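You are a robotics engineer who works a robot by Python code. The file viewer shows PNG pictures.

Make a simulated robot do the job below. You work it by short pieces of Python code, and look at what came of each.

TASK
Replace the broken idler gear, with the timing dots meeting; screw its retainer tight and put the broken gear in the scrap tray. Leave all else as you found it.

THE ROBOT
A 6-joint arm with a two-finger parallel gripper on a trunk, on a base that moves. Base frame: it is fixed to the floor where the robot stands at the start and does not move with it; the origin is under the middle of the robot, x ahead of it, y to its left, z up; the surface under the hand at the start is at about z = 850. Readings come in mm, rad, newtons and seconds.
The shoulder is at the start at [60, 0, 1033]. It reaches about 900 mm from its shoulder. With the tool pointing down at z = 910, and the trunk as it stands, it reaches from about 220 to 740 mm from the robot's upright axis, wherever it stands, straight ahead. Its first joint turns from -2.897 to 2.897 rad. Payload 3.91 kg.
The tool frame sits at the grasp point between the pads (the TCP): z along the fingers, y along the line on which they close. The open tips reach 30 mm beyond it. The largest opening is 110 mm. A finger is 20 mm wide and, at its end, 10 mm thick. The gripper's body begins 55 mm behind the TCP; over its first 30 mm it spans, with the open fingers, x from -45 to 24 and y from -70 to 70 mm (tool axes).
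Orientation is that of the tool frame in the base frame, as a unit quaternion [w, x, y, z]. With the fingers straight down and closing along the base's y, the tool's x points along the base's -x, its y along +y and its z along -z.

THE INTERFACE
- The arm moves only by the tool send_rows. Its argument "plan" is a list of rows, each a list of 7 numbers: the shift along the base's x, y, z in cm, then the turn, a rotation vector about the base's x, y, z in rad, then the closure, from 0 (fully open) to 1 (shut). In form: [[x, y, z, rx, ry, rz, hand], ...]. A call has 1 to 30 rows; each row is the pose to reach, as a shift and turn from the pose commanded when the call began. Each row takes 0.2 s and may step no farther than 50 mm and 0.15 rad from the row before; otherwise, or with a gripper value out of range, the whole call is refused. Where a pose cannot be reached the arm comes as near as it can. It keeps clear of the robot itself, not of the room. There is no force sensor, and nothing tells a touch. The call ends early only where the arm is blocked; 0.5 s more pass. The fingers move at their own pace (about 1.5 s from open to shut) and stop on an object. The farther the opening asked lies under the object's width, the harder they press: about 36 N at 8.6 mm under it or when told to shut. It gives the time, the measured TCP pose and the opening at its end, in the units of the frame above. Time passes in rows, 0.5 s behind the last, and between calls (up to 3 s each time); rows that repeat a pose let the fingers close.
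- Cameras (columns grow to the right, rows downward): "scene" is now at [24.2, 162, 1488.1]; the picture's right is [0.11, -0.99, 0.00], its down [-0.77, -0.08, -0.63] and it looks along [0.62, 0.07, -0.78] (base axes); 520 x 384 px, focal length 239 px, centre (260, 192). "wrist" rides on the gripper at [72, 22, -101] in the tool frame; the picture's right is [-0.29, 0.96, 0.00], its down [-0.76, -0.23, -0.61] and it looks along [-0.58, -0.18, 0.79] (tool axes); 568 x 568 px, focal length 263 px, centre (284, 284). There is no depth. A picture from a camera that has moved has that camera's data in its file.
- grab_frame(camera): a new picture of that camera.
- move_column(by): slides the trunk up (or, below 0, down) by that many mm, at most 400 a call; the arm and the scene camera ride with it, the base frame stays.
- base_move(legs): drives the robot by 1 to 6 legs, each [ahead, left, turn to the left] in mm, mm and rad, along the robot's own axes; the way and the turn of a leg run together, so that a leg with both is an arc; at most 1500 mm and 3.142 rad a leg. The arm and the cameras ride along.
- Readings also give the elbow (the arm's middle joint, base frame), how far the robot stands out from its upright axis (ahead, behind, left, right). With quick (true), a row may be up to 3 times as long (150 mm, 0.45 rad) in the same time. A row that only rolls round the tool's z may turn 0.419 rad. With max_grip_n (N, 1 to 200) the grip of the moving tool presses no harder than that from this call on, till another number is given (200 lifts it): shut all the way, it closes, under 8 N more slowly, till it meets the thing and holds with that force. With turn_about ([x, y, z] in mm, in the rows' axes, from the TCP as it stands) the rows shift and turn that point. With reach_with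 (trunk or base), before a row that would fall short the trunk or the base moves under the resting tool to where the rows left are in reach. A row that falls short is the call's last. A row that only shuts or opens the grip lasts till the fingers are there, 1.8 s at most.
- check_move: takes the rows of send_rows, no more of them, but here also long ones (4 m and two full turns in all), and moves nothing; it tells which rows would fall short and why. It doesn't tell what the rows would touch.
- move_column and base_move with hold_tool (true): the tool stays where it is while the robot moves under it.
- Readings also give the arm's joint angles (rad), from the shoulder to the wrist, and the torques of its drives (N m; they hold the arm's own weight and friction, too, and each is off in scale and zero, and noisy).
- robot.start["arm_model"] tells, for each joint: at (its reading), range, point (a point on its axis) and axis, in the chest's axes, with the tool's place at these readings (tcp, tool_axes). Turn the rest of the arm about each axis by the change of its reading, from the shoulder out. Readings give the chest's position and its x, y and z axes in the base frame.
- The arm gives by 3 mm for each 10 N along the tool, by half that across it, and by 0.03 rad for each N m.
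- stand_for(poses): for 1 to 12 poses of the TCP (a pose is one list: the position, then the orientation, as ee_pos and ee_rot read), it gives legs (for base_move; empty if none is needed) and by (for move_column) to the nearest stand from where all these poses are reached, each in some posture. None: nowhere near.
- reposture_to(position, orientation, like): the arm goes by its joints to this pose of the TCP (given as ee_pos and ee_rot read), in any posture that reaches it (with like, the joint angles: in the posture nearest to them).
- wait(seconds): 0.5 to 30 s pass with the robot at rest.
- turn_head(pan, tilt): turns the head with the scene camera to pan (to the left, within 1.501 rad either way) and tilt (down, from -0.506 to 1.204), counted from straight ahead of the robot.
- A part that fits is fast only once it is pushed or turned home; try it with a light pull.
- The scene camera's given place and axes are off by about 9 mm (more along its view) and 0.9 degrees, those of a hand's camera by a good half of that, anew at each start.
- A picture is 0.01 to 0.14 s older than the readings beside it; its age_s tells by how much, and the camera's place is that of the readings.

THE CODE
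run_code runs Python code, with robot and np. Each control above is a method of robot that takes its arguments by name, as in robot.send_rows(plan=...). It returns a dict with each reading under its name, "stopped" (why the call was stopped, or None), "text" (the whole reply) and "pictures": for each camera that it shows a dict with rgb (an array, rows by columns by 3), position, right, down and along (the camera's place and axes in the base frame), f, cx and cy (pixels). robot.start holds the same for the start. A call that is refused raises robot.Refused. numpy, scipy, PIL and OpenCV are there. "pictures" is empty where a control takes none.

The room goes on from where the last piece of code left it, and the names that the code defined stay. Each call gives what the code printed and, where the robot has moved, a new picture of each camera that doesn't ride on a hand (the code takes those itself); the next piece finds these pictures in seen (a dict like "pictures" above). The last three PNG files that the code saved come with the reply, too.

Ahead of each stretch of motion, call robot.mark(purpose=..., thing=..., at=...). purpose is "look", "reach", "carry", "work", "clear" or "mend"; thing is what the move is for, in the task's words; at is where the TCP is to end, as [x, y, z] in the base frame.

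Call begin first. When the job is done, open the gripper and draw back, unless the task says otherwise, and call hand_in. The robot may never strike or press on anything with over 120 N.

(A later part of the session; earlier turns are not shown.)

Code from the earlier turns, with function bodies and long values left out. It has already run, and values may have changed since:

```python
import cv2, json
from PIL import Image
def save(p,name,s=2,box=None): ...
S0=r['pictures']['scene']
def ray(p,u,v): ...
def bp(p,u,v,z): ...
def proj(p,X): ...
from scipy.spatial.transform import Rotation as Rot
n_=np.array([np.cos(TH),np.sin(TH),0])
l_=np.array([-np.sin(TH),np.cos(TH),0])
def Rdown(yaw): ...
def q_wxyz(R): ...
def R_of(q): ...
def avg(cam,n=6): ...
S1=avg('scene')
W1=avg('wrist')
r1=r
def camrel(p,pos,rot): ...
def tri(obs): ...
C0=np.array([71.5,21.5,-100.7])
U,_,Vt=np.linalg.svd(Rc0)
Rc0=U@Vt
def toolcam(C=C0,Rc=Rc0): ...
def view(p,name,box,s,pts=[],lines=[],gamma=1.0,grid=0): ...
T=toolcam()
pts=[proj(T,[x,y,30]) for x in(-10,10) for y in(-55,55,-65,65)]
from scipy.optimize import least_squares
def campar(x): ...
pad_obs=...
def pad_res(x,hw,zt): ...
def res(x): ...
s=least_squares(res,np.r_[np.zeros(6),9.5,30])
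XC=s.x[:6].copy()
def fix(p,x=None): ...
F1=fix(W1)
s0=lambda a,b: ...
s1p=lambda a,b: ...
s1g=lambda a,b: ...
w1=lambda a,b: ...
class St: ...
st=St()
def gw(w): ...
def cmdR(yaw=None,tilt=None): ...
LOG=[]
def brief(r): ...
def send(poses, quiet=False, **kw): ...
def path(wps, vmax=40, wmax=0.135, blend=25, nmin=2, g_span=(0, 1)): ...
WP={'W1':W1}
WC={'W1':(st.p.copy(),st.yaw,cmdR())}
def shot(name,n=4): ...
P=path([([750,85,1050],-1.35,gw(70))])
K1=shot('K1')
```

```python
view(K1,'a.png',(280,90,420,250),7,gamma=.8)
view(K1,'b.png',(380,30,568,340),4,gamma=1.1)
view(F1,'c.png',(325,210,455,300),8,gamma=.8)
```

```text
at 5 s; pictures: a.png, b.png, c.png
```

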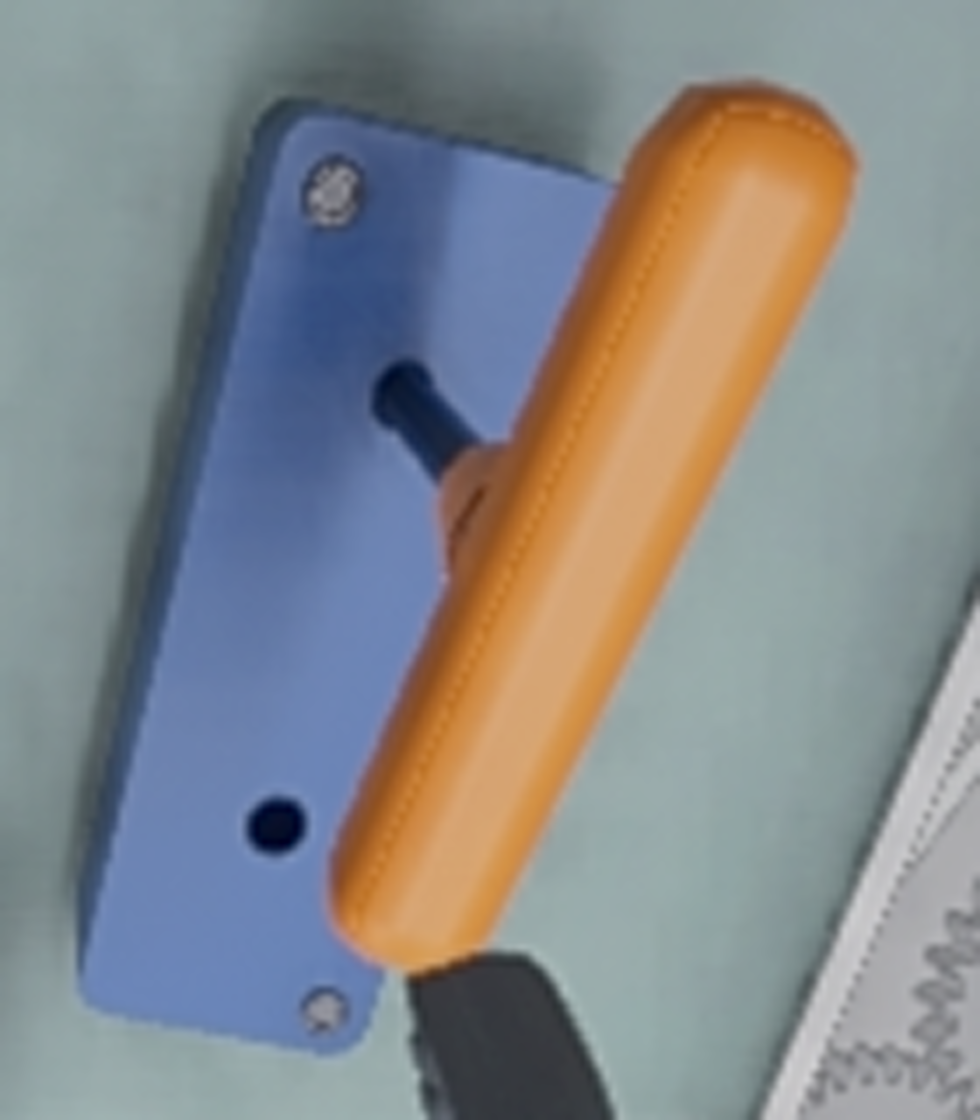

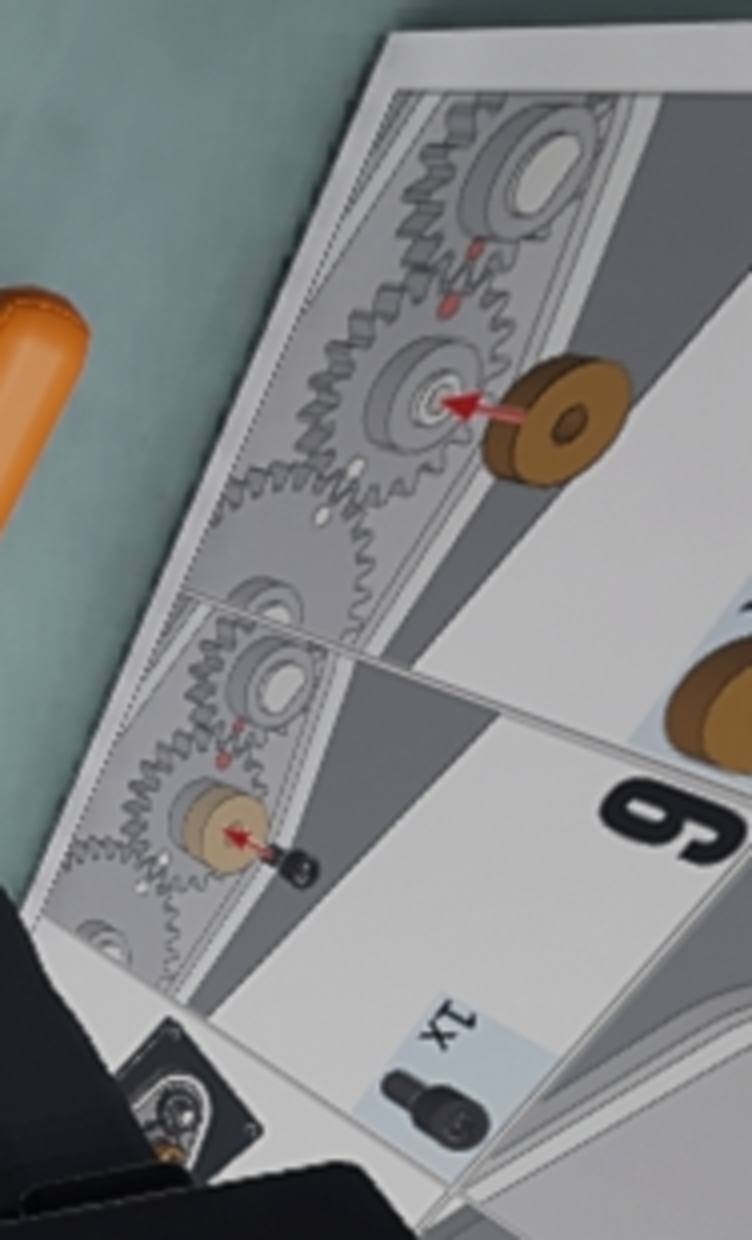

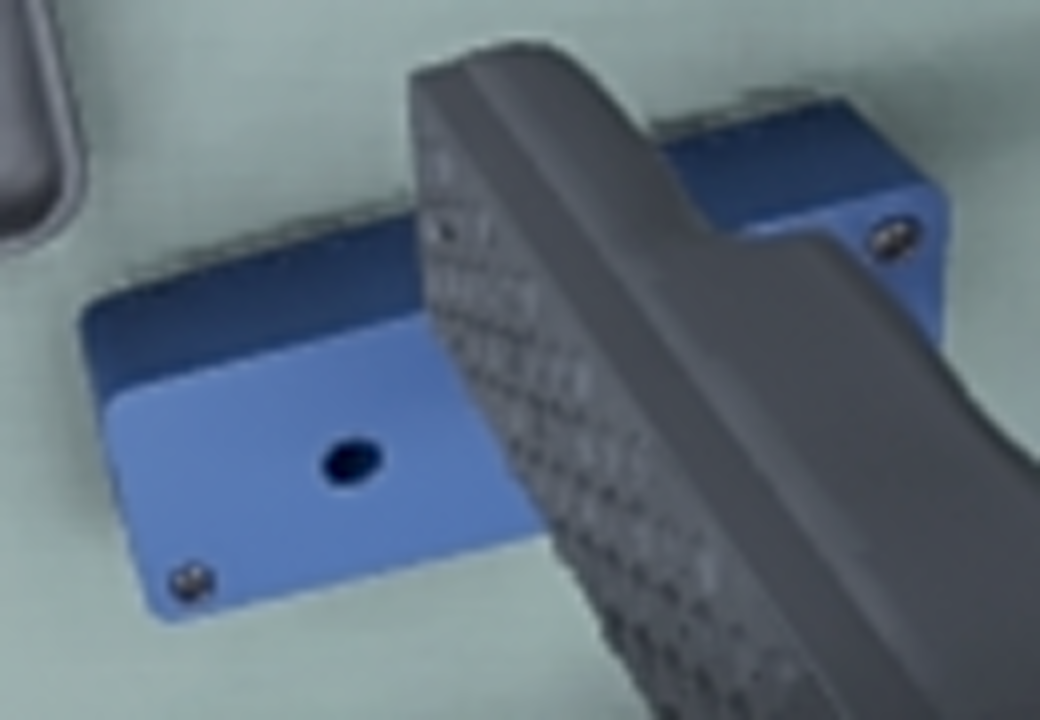

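```python
k1=lambda a,b:(K1,280+a/7,90+b/7)
f1=lambda a,b:(F1,325+a/8,210+b/8)
Xh,e=tri([k1(276,826),f1(352,462)]); print('hole',Xh,e)
print('scrA',tri([k1(333,193),f1(893,238)]))
print('scrB',tri([k1(324,1010),f1(191,582)]))
Xk=bp(K1,280+403/7,90+392/7,Xh[2]); print('key hole',Xk, np.linalg.norm(Xk-Xh))
print('hole dia',np.linalg.norm(bp(K1,280+247/7,90+826/7,Xh[2])-bp(K1,280+306/7,90+826/7,Xh[2])))
# handle: rounded box model, fit to the silhouette
def sil(p,box,mask_fn):
    im=p['rgb'].astype(float); return mask_fn(im)
def orange(p):
    im=p['rgb'].astype(float); return (im[...,0]-im[...,2])
for z in (955,960,965,970):
    a=bp(K1,280+752/7,90+150/7,z); b=bp(K1,280+415/7,90+915/7,z); print(z,(a+b)/2,np.linalg.norm(a-b),np.arctan2((a-b)[1],(a-b)[0]))
```

```text
hole [790.93  57.37 876.87] [array([0.3, 0.5]), array([ 0.2, -0.4])]
scrA (array([797.16, 138.73, 877.74]), [array([0.2, 0.4]), array([ 0.2, -0.2])])
scrB (array([798.92,  25.91, 876.52]), [array([0.2, 0.4]), array([ 0.2, -0.4])])
key hole [806.92 115.88 876.87] 60.65070019453345
hole dia 8.933964676840711
955 [809.99 112.26 955.  ] 74.07184607260925 1.2162924378149094
960 [808.68 113.63 960.  ] 72.14642477995095 1.21629243781491
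965 [807.37 115.01 965.  ] 70.22100348729268 1.2162924378149091
970 [806.06 116.38 970.  ] 68.29558219463439 1.21629243781491
at 5 s; pictures: none, as the robot has not moved
```

```python
robot.mark(purpose='reach',thing='hex key',at=[807,116,975])
r=send(path([([806.5,115.7,1022],-1.925,gw(48))])); K2=shot('K2'); save(K2,'a.png',2)
```

```text
t 8.0 stopped None pos [805.9, 115.8, 1022.6] cmd [ 806.5  115.7 1022. ] yaw -1.925 w 48.1
  q [0.159, 0.567, 0.0, 1.302, 0.0, 1.276, 1.473] tau [0.04, -17.01, 0.19, -7.05, 0.16, 0.02, 0.07] chest z 1032.9
K2 tcp from cam [ 807.29  115.06 1022.9 ] - cmd [ 0.79 -0.64  0.9 ] rot err mrad [ 2.56  3.36 -0.07]
at 8 s; pictures: scene, a.png
```

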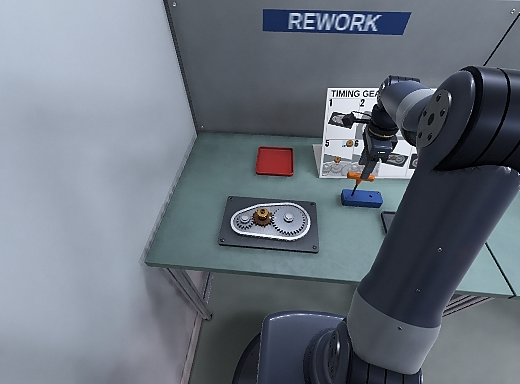

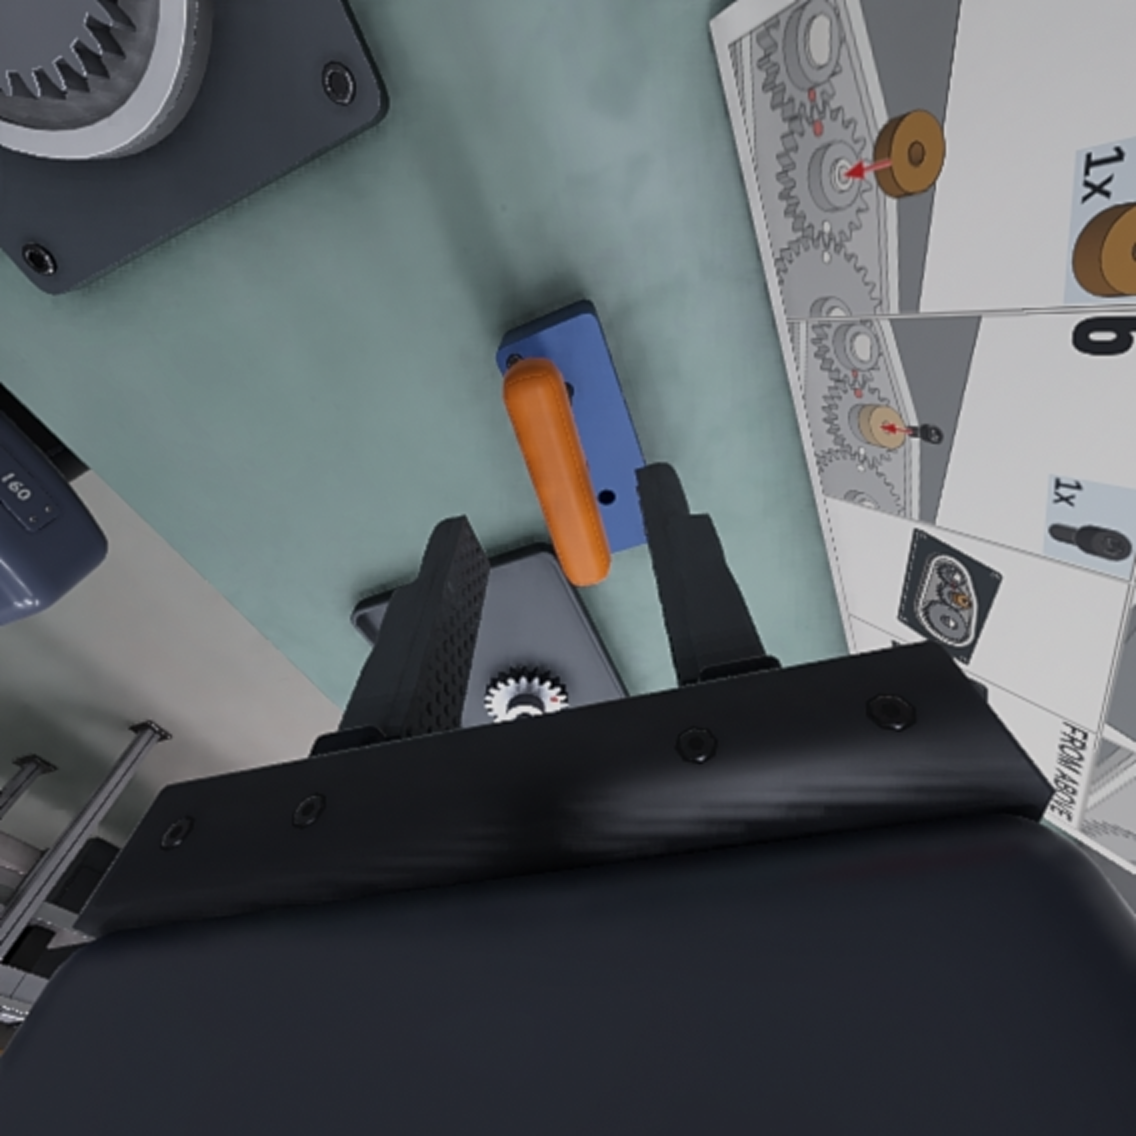

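```python
view(K2,'a.png',(210,140,350,300),7,gamma=.7)
view(K2,'b.png',(0,0,200,160),6,gamma=.7)
view(F1,'c.png',(470,160,568,320),7,gamma=.7)
```

```text
at 8 s; pictures: a.png, b.png, c.png
```

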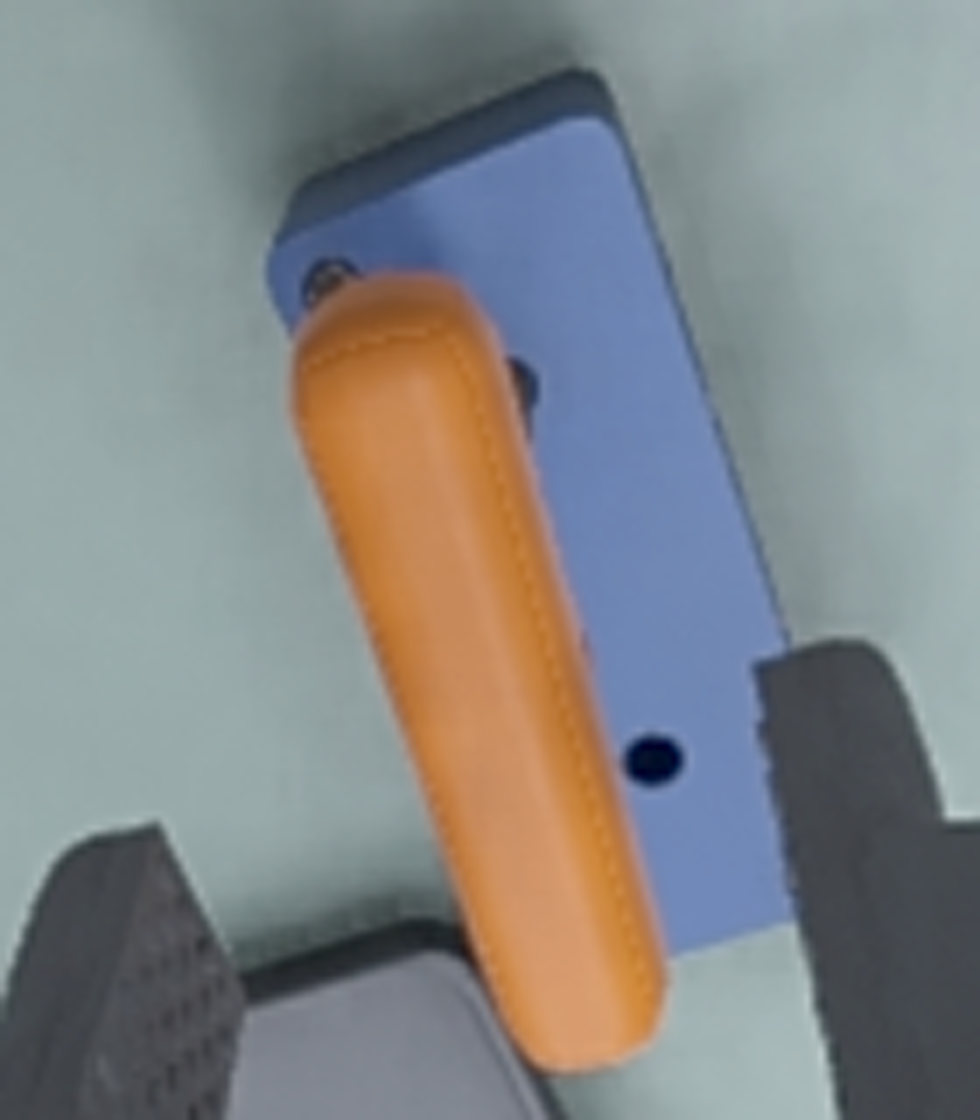

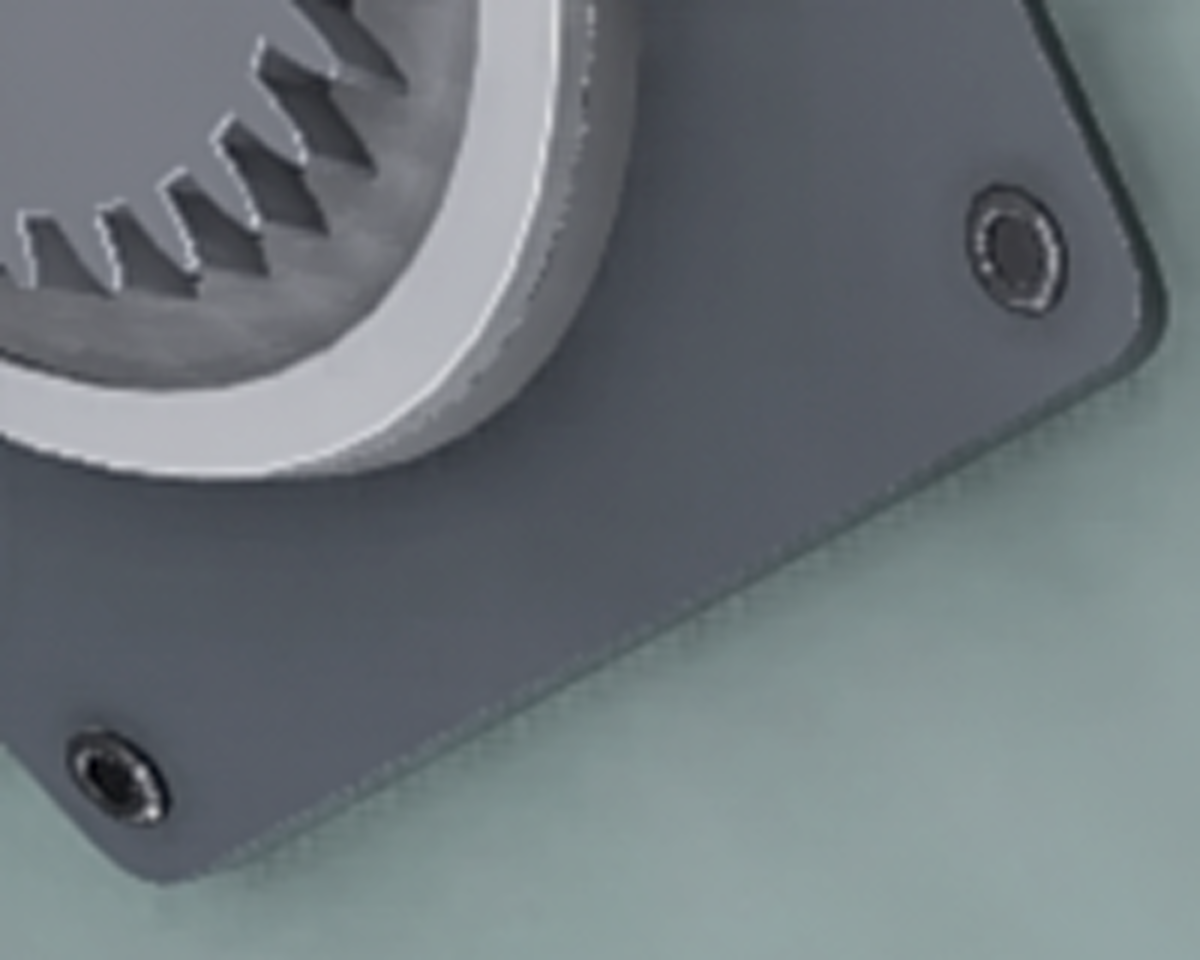

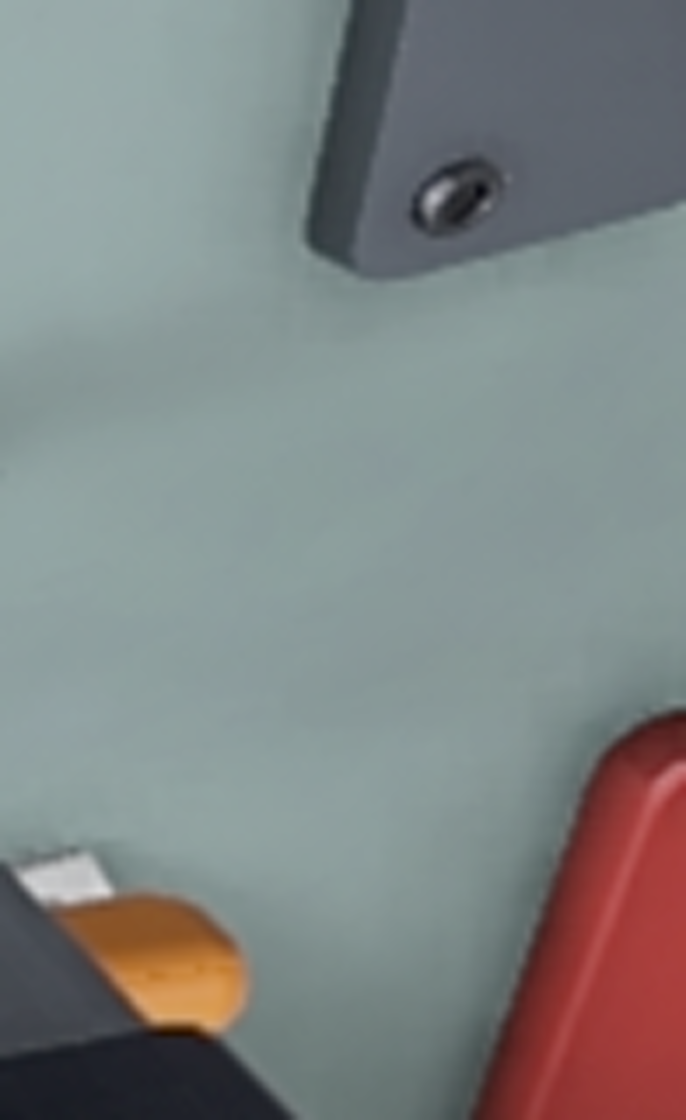

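```python
from scipy.sparse import lil_matrix
OBS={}  # (img,pt)->(u,v,sigma)
def ob(img,pt,box0,s,a,b,sig=0.35): OBS[(img,pt)]=(box0[0]+a/s,box0[1]+b/s,sig)
ob('K1','hole',(280,90),7,276,826); ob('K1','scrA',(280,90),7,333,193); ob('K1','scrB',(280,90),7,324,1010); ob('K1','keyhole',(280,90),7,403,392,.5)
ob('W1','hole',(325,210),8,352,462); ob('W1','scrA',(325,210),8,893,238); ob('W1','scrB',(325,210),8,191,582); ob('W1','plBR',(470,160),7,457,197)
ob('K2','hole',(210,140),7,653,760); ob('K2','scrA',(210,140),7,331,284,.6); ob('K2','plBR',(0,0),6,1017,250); ob('K2','plFR',(0,0),6,118,777); ob('K2','keyhole',(210,140),7,510,383,.8)
ob('W1','gred',(175,172),12,572,725); 
PADS=[(55,pad_obs),(24.05,[((1,-24.05),(210+160/7,140+823/7),None),((-1,-24.05),(210+246/7,140+998/7),None),((1,24.05),(210+752/7,140+664/7),None)])]
SAMEZ=[('hole','keyhole',.1),('plBR','plFR',.3),('scrA','scrB',.2)]
PT={}; POSE={}; LOOSE=set()
def rawpose(p):
    Rw=np.array([p['right'],p['down'],p['along']]); U,_,Vt=np.linalg.svd(Rw); Rt=(U@Vt).T@Rc0
    return p['position']-Rt@C0,Rt
def mkcam(t,Rt,x,rgb=None):
    T=campar(x); return dict(position=t+Rt@T['position'],right=Rt@T['right'],down=Rt@T['down'],along=Rt@T['along'],f=263.2,cx=284.,cy=284.,tcp=t,Rt=Rt,rgb=rgb)
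def BA(verbose=True):
    global XC
    imgs=sorted({i for i,_ in OBS}); cnt={}
    for i,p in OBS: cnt[p]=cnt.get(p,0)+1
    zt={a for s in SAMEZ for a in s[:2]}
    pts=sorted(p for p in cnt if cnt[p]>1 or p in zt)
    raw={i:rawpose(WP[i]) for i in imgs}
    X0=[]
    for p in pts:
        o=[(fix(WP[i]),)+OBS[(i,p)][:2] for i in imgs if (i,p) in OBS]
        X0.append(PT[p] if p in PT else (tri(o)[0] if len(o)>1 else bp(*o[0],865)))
    x0=np.r_[XC,9.43,29.9,np.zeros(4),np.zeros(6*len(imgs)),np.ravel(X0)]
    def unpack(x):
        cams={}
        for k,i in enumerate(imgs):
            d=x[12+6*k:18+6*k]; cams[i]=mkcam(raw[i][0]+d[:3],Rot.from_rotvec(d[3:]).as_matrix()@raw[i][1],x[:6],WP[i]['rgb'])
        return cams,dict(zip(pts,x[12+6*len(imgs):].reshape(-1,3)))
    def res(x):
        cams,P=unpack(x); out=[x[:3]/3.5,x[3:6]/.006,[(x[6]-9.5),(x[7]-30)/.7],x[8:11]/2,[x[11]/.004]]
        T=campar(x[:6])
        for _,L in PADS:
            for (sx,y),c,e in L:
                a=proj(T,[sx*x[6],y,x[7]]); out.append((a-c)/.4)
                if e is not None:
                    b=proj(T,[sx*x[6],y,x[7]-40]); d=(b-a)/np.linalg.norm(b-a); w=np.array(e)-a; out.append([(d[0]*w[1]-d[1]*w[0])/.4])
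        for k,i in enumerate(imgs):
            d=x[12+6*k:18+6*k]; out+=[d[:3]/.7,d[3:]/.0025]
            if i not in LOOSE:
                out+=[(cams[i]['tcp']-WC[i][0]-x[8:11])/.6,((Rot.from_matrix(cams[i]['Rt'])*WC[i][2].inv()).as_rotvec()-[0,0,x[11]])/[.003,.003,.004]]
        for a,b,s in SAMEZ:
            if a in P and b in P: out.append([(P[a][2]-P[b][2])/s])
        for (i,p),(u,v,s) in OBS.items():
            if p in P: out.append((proj(cams[i],P[p])-[u,v])/s)
        return np.concatenate([np.ravel(o) for o in out])
    s=least_squares(res,x0,x_scale='jac'); cams,P=unpack(s.x); XC=s.x[:6].copy(); PT.update(P); POSE.update(cams)
    global CMDOFF; CMDOFF=s.x[8:11].copy()
    if verbose:
        print('cost',round(s.cost,1),'n',len(s.fun)-len(s.x),'mount',s.x[:3],s.x[3:6]*1000,'pad',s.x[6:8],'cmdoff',s.x[8:11],round(s.x[11]*1000,1))
        for i in imgs: print(' ',i,'tcp-cmd',cams[i]['tcp']-WC[i][0],'rot',(Rot.from_matrix(cams[i]['Rt'])*WC[i][2].inv()).as_rotvec()*1000,'maxres',max([np.abs(proj(cams[i],P[p])-OBS[(i,p)][:2]).max() for p in P if (i,p) in OBS]+[0]).round(2))
        for p in pts: print(' ',p,P[p])
BA()
from scipy import ndimage as ndi
def contour_pts(val,thr,box):
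    sub=cv2.resize(val[box[1]:box[3],box[0]:box[2]].astype(np.float32),None,fx=8,fy=8,interpolation=cv2.INTER_LINEAR)
    cs,_=cv2.findContours((sub>thr).astype(np.uint8),cv2.RETR_EXTERNAL,cv2.CHAIN_APPROX_NONE)
    c=max(cs,key=len)[:,0,:].astype(float); return (c[::12]+.5)/8+box[:2]
def rays(p,uv):
    d=p['along']+np.outer((uv[:,0]-p['cx'])/p['f'],p['right'])+np.outer((uv[:,1]-p['cy'])/p['f'],p['down'])
    return np.array(p['position']),d/np.linalg.norm(d,axis=1)[:,None]
def minsdf(sdf,o,d,c,span=60):
    t0=d@(c-o); ts=t0[:,None]+np.linspace(-span,span,61); 
    for it in range(3):
        v=sdf(o+ts[...,None]*d[:,None,:]); k=v.argmin(1); tb=ts[np.arange(len(d)),k]; h=ts[0,1]-ts[0,0]
        best=v.min(1); ts=tb[:,None]+np.linspace(-h,h,21)
    return best
def rbox(c,R,b,r):
    def f(P):
        q=np.abs((P-c)@R)-(b-r); return np.linalg.norm(np.maximum(q,0),axis=-1)+np.minimum(q.max(-1),0)-r
    return f
c1=contour_pts(orange(WP['K1']),45,(315,90,410,235)); c1=c1[~((c1[:,0]<355)&(c1[:,1]>150)&(c1[:,1]<176))]
c2=contour_pts(orange(WP['K2']),45,(240,170,320,300))
def hres(x):
    R=Rot.from_euler('z',x[3]).as_matrix(); f=rbox(x[:3],R,x[4:7],x[7])
    return np.concatenate([minsdf(f,*rays(POSE[i],c),x[:3]) for i,c in(('K1',c1),('K2',c2))])
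s=least_squares(hres,[807,116,967,1.216,40,8,9,6],loss='soft_l1',f_scale=.3); print(s.x,s.x[3],np.std(s.fun)); HND=s.x.copy()
```

```text
cost 15.2 n 47 mount [4.29 4.04 3.4 ] [-2.47  3.75 -3.84] pad [ 9.38 29.87] cmdoff [ 0.68 -0.03  0.22] -1.1
  K1 tcp-cmd [ 1.34 -0.34  0.34] rot [-1.91 -2.49 -4.66] maxres 0.21
  K2 tcp-cmd [0.52 0.18 0.55] rot [ 3.22  2.55 -0.07] maxres 0.61
  W1 tcp-cmd [ 0.25  0.07 -0.22] rot [0.18 2.02 0.41] maxres 0.16
  hole [790.48  56.3  877.25]
  keyhole [806.91 114.35 877.25]
  plBR [805.14 248.07 860.97]
  plFR [657.48 289.67 860.97]
  scrA [796.94 137.58 877.43]
  scrB [798.28  25.12 877.41]
[806.39 113.63 967.17   1.19  39.5    8.64   9.19   7.72] 1.1904406422744667 0.1908622472175898
at 8 s; pictures: none, as the robot has not moved
```

```python
robot.mark(purpose='reach',thing='hex key',at=[806,114,970])
P=path([([806.0,113.9,969.5],-1.951,gw(32))],vmax=25)
P+=[(P[-1][0],P[-1][1],1.0)]
r=send(P); K3=shot('K3'); save(K3,'a.png',2); view(K3,'b.png',(220,160,350,330),6,gamma=.7)
```

```text
t 10.0 stopped None pos [805.0, 114.4, 969.5] cmd [806.  113.9 969.5] yaw -1.951 w 17.5
  q [0.162, 0.63, 0.0, 1.377, 0.0, 1.136, 1.501] tau [0.37, -17.98, 0.36, -5.97, 0.24, 0.01, 0.06] chest z 1032.9
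K3 tcp from cam [807.18 114.3  969.75] - cmd [1.18 0.4  0.25] rot err mrad [ 1.87  3.4  -4.83]
at 10 s; pictures: scene, a.png, b.png
```

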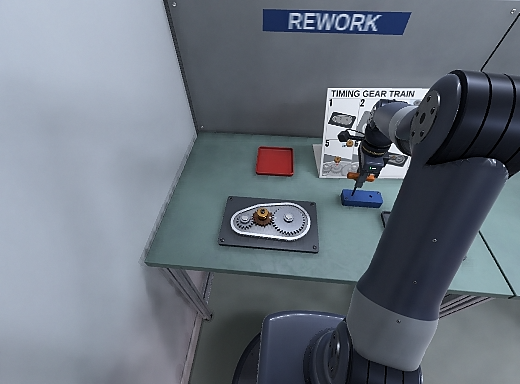

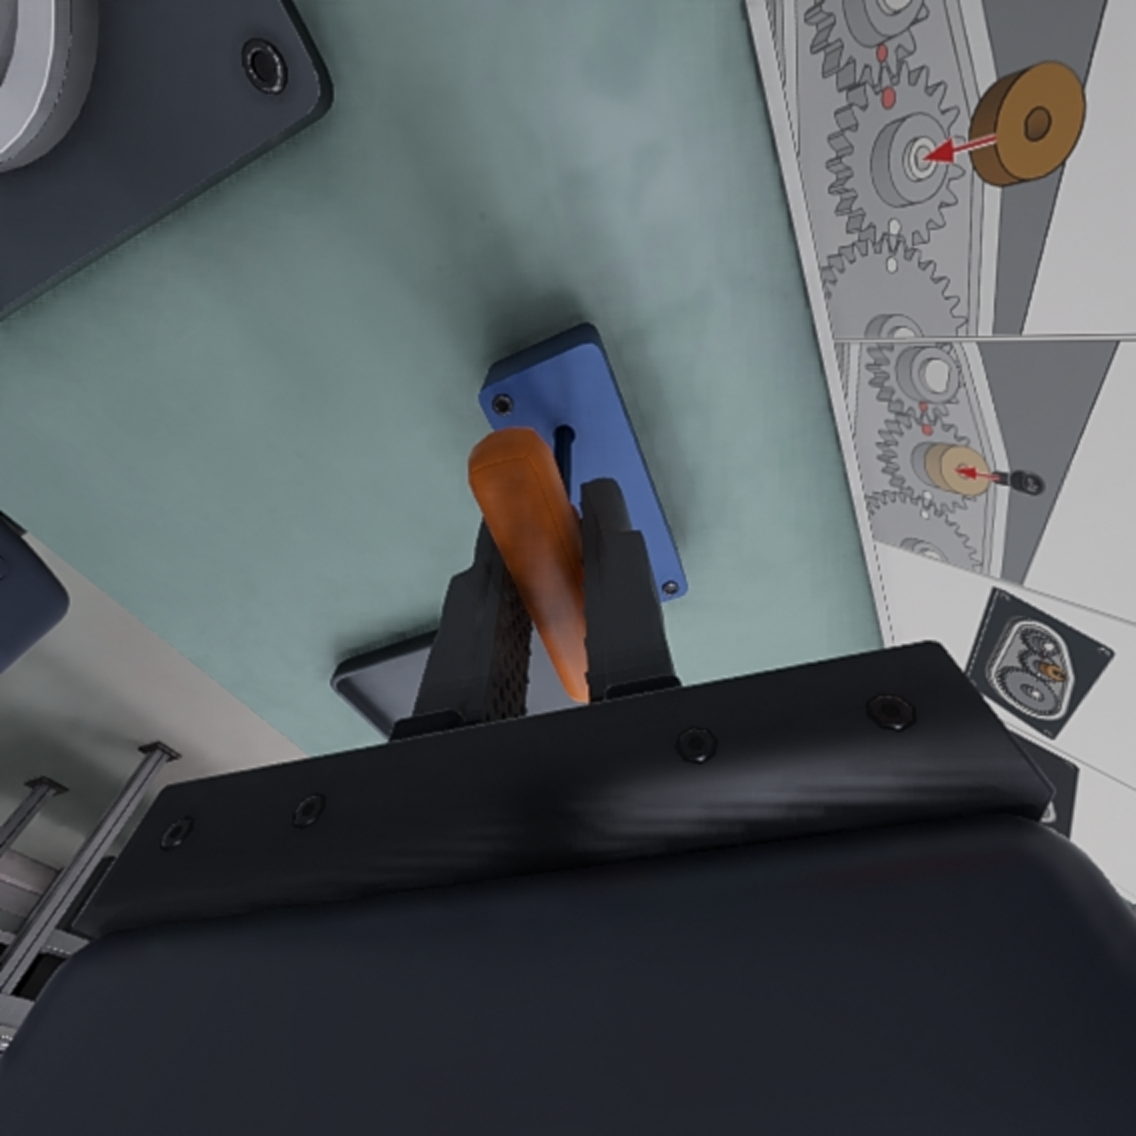

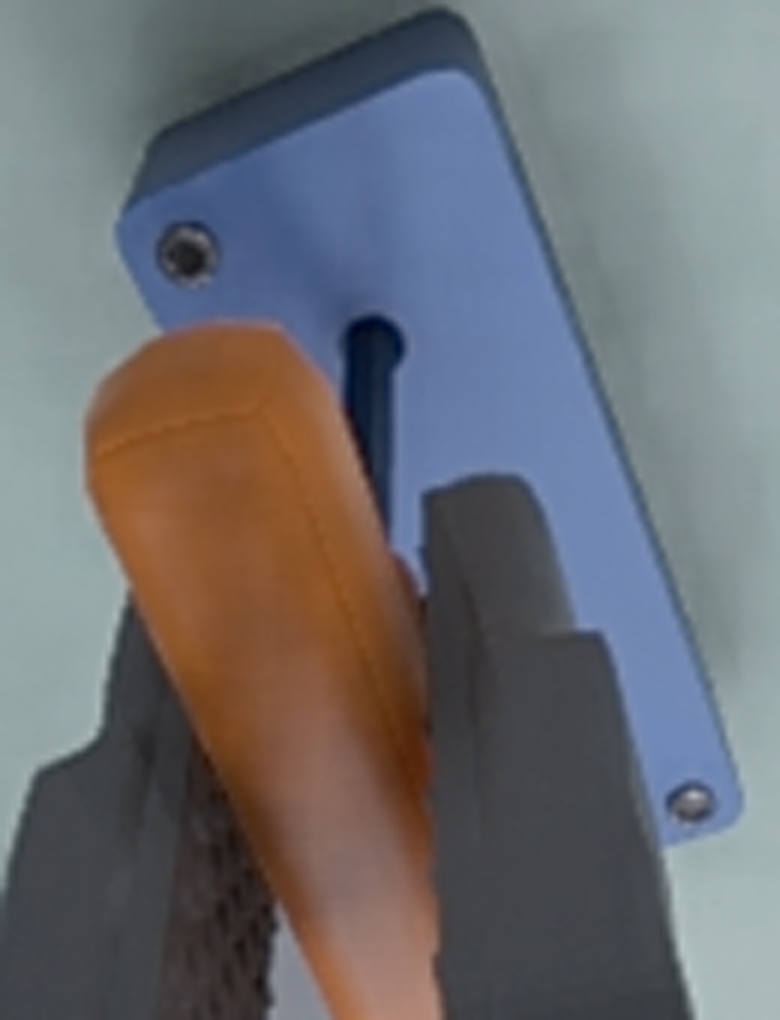

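```python
ob('K3','scrA',(220,160),6,187,254); ob('K3','scrB',(220,160),6,690,804); ob('K3','plBR',(0,0),2,265,66,.6); ob('K3','keyhole',(220,160),6,374,344,.6)
robot.mark(purpose='carry',thing='hex key to the retainer screw',at=[778,417,1020])
P=path([([806.0,113.9,1035],-1.951,1),([782,345,1040],-2.1,1)],blend=25)
r=send(P); G1=shot('G1',8); save(G1,'a.png',2)
```

```text
t 13.0 stopped None pos [783.8, 345.7, 1039.0] cmd [ 782.  345. 1040.] yaw -2.1 w 17.4
  q [-0.34, 0.37, 0.0, 1.538, 0.0, 1.232, 2.147] tau [0.61, -13.35, 0.14, -6.33, 0.18, 0.09, 0.02] chest z 1032.7
G1 tcp from cam [ 783.98  345.84 1039.01] - cmd [ 1.98  0.84 -0.99] rot err mrad [-0.02 -3.46  3.63]
at 13 s; pictures: scene, a.png
```

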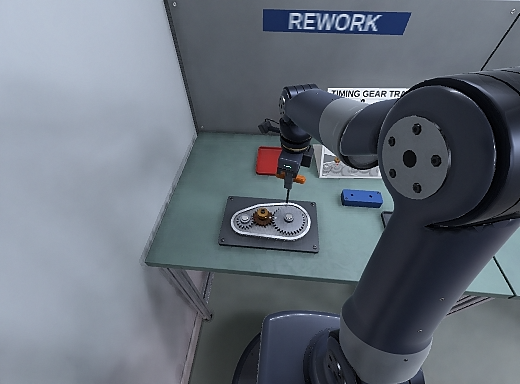

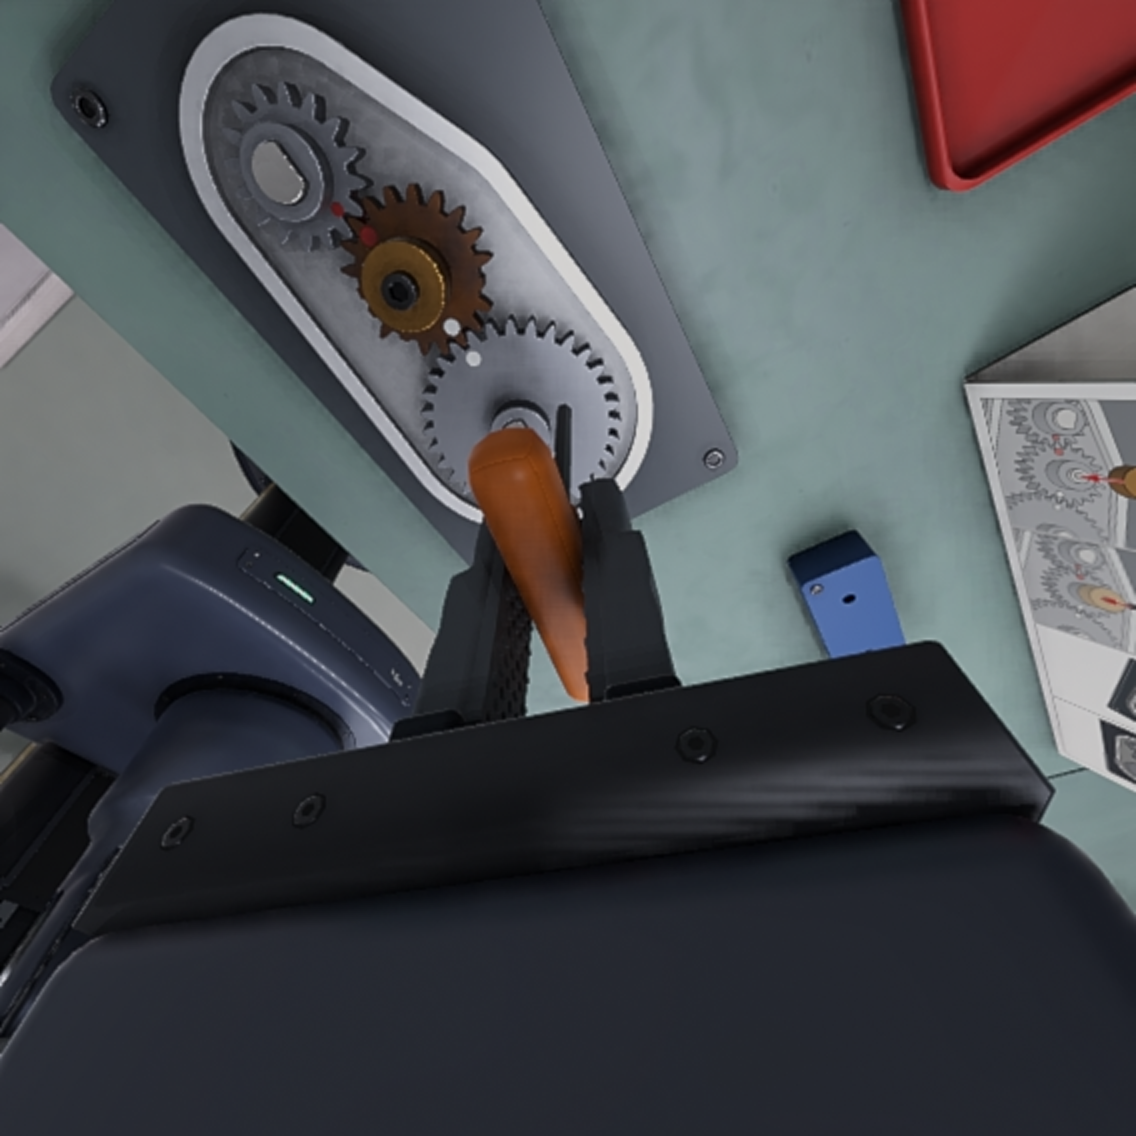

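```python
G1=shot('G1',24)
view(G1,'a.png',(150,80,270,200),9,gamma=.7)
view(G1,'b.png',(182,128,218,164),28,gamma=.45)
view(G1,'c.png',(262,192,302,252),18,gamma=.5)
```

```text
G1 tcp from cam [ 783.98  345.84 1039.01] - cmd [ 1.98  0.84 -0.99] rot err mrad [-0.02 -3.46  3.63]
at 13 s; pictures: a.png, b.png, c.png
```

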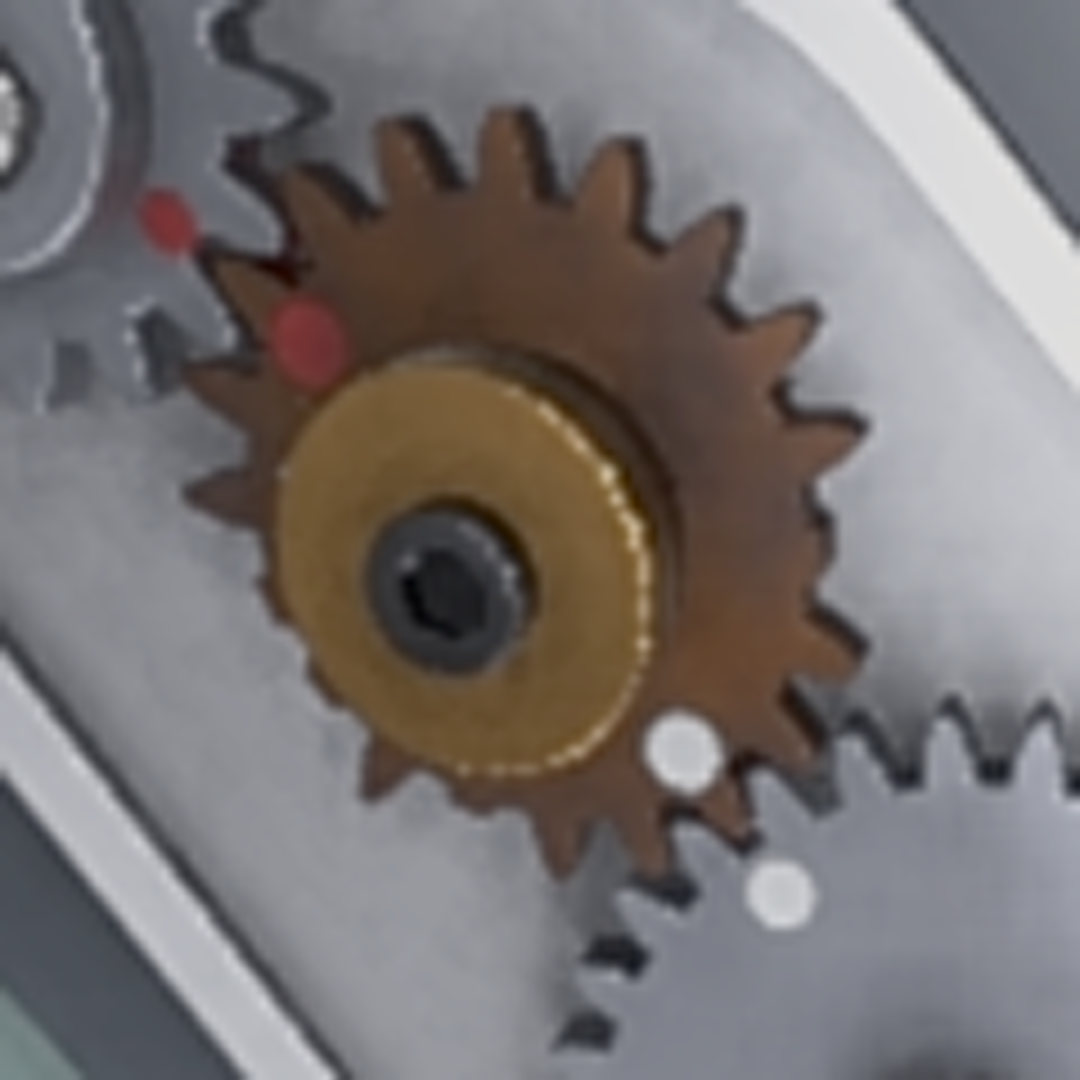

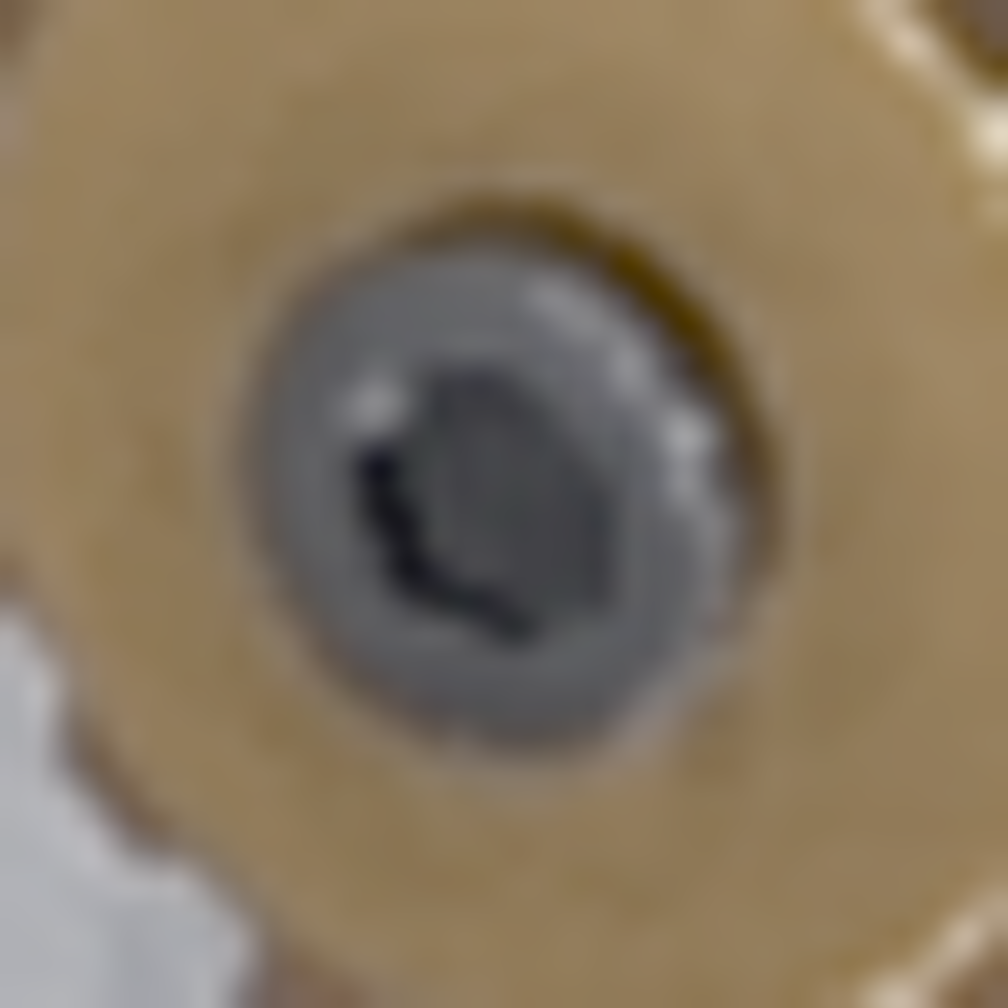

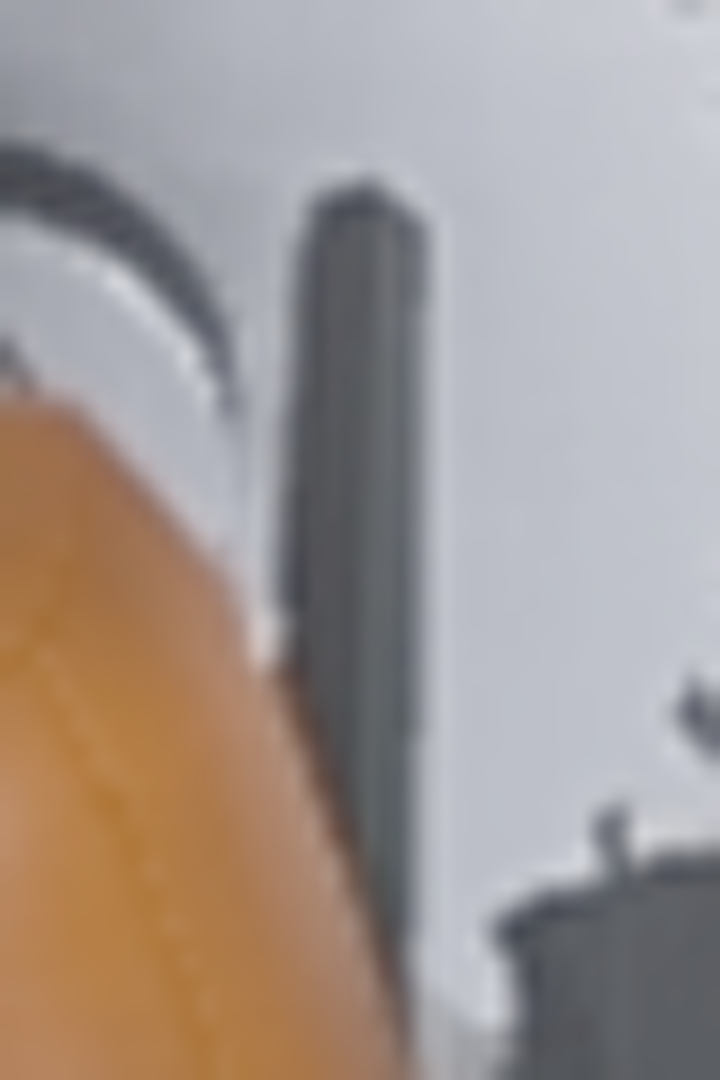

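```python
def blob(p,u,v,rad,chan=None,sign=1,thr=.5):
    im=p['rgb'].astype(float); val=(chan(im) if chan else im.mean(2))*sign
    x0,y0=int(u-rad),int(v-rad); x1,y1=int(u+rad)+1,int(v+rad)+1
    sub=cv2.resize(val[y0:y1,x0:x1].astype(np.float32),None,fx=8,fy=8,interpolation=cv2.INTER_CUBIC)
    edge=np.r_[sub[0],sub[-1],sub[:,0],sub[:,-1]]; bg=np.median(edge)
    cy,cx=int((v-y0)*8),int((u-x0)*8); fg=np.percentile(sub[max(cy-10,0):cy+10,max(cx-10,0):cx+10],70)
    lab,_=ndi.label(sub>bg+thr*(fg-bg)); m=ndi.binary_fill_holes(lab==lab[cy,cx]); yy,xx=np.nonzero(m)
    return x0+(xx.mean()+.5)/8,y0+(yy.mean()+.5)/8,2*np.sqrt(m.sum()/np.pi)/8
red=lambda im:im[...,0]-(im[...,1]+im[...,2])/2
blue=lambda im:im[...,2]
def obb(img,pt,u,v,rad,chan=None,sign=1,sig=.25):
    b=blob(WP[img],u,v,rad,chan,sign); OBS[(img,pt)]=(b[0],b[1],sig); print(img,pt,np.array(b),'from',round(u,1),round(v,1))
obb('G1','dotWb',236.7,179.3,6); obb('G1','dotWo',226,163.6,6.5,blue); obb('G1','dotRs',168.7,104.7,6,red)
obb('G1','keyhole',425,299.5,6,blue,-1)
ob('G1','dotRo',(150,80),9,309,341)
view(G1,'a.png',(25,35,65,75),12,gamma=.6); view(G1,'b.png',(340,212,440,312),8,gamma=.7)
SG=avg('scene',8); view(SG,'c.png',(210,160,390,260),7)
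```

```text
G1 dotWb [236.8  179.42   7.57] from 236.7 179.3
G1 dotWo [225.98 163.66   8.38] from 226 163.6
G1 dotRs [168.86 104.96   6.41] from 168.7 104.7
G1 keyhole [424.61 299.53   4.73] from 425 299.5
at 13 s; pictures: a.png, b.png, c.png
```

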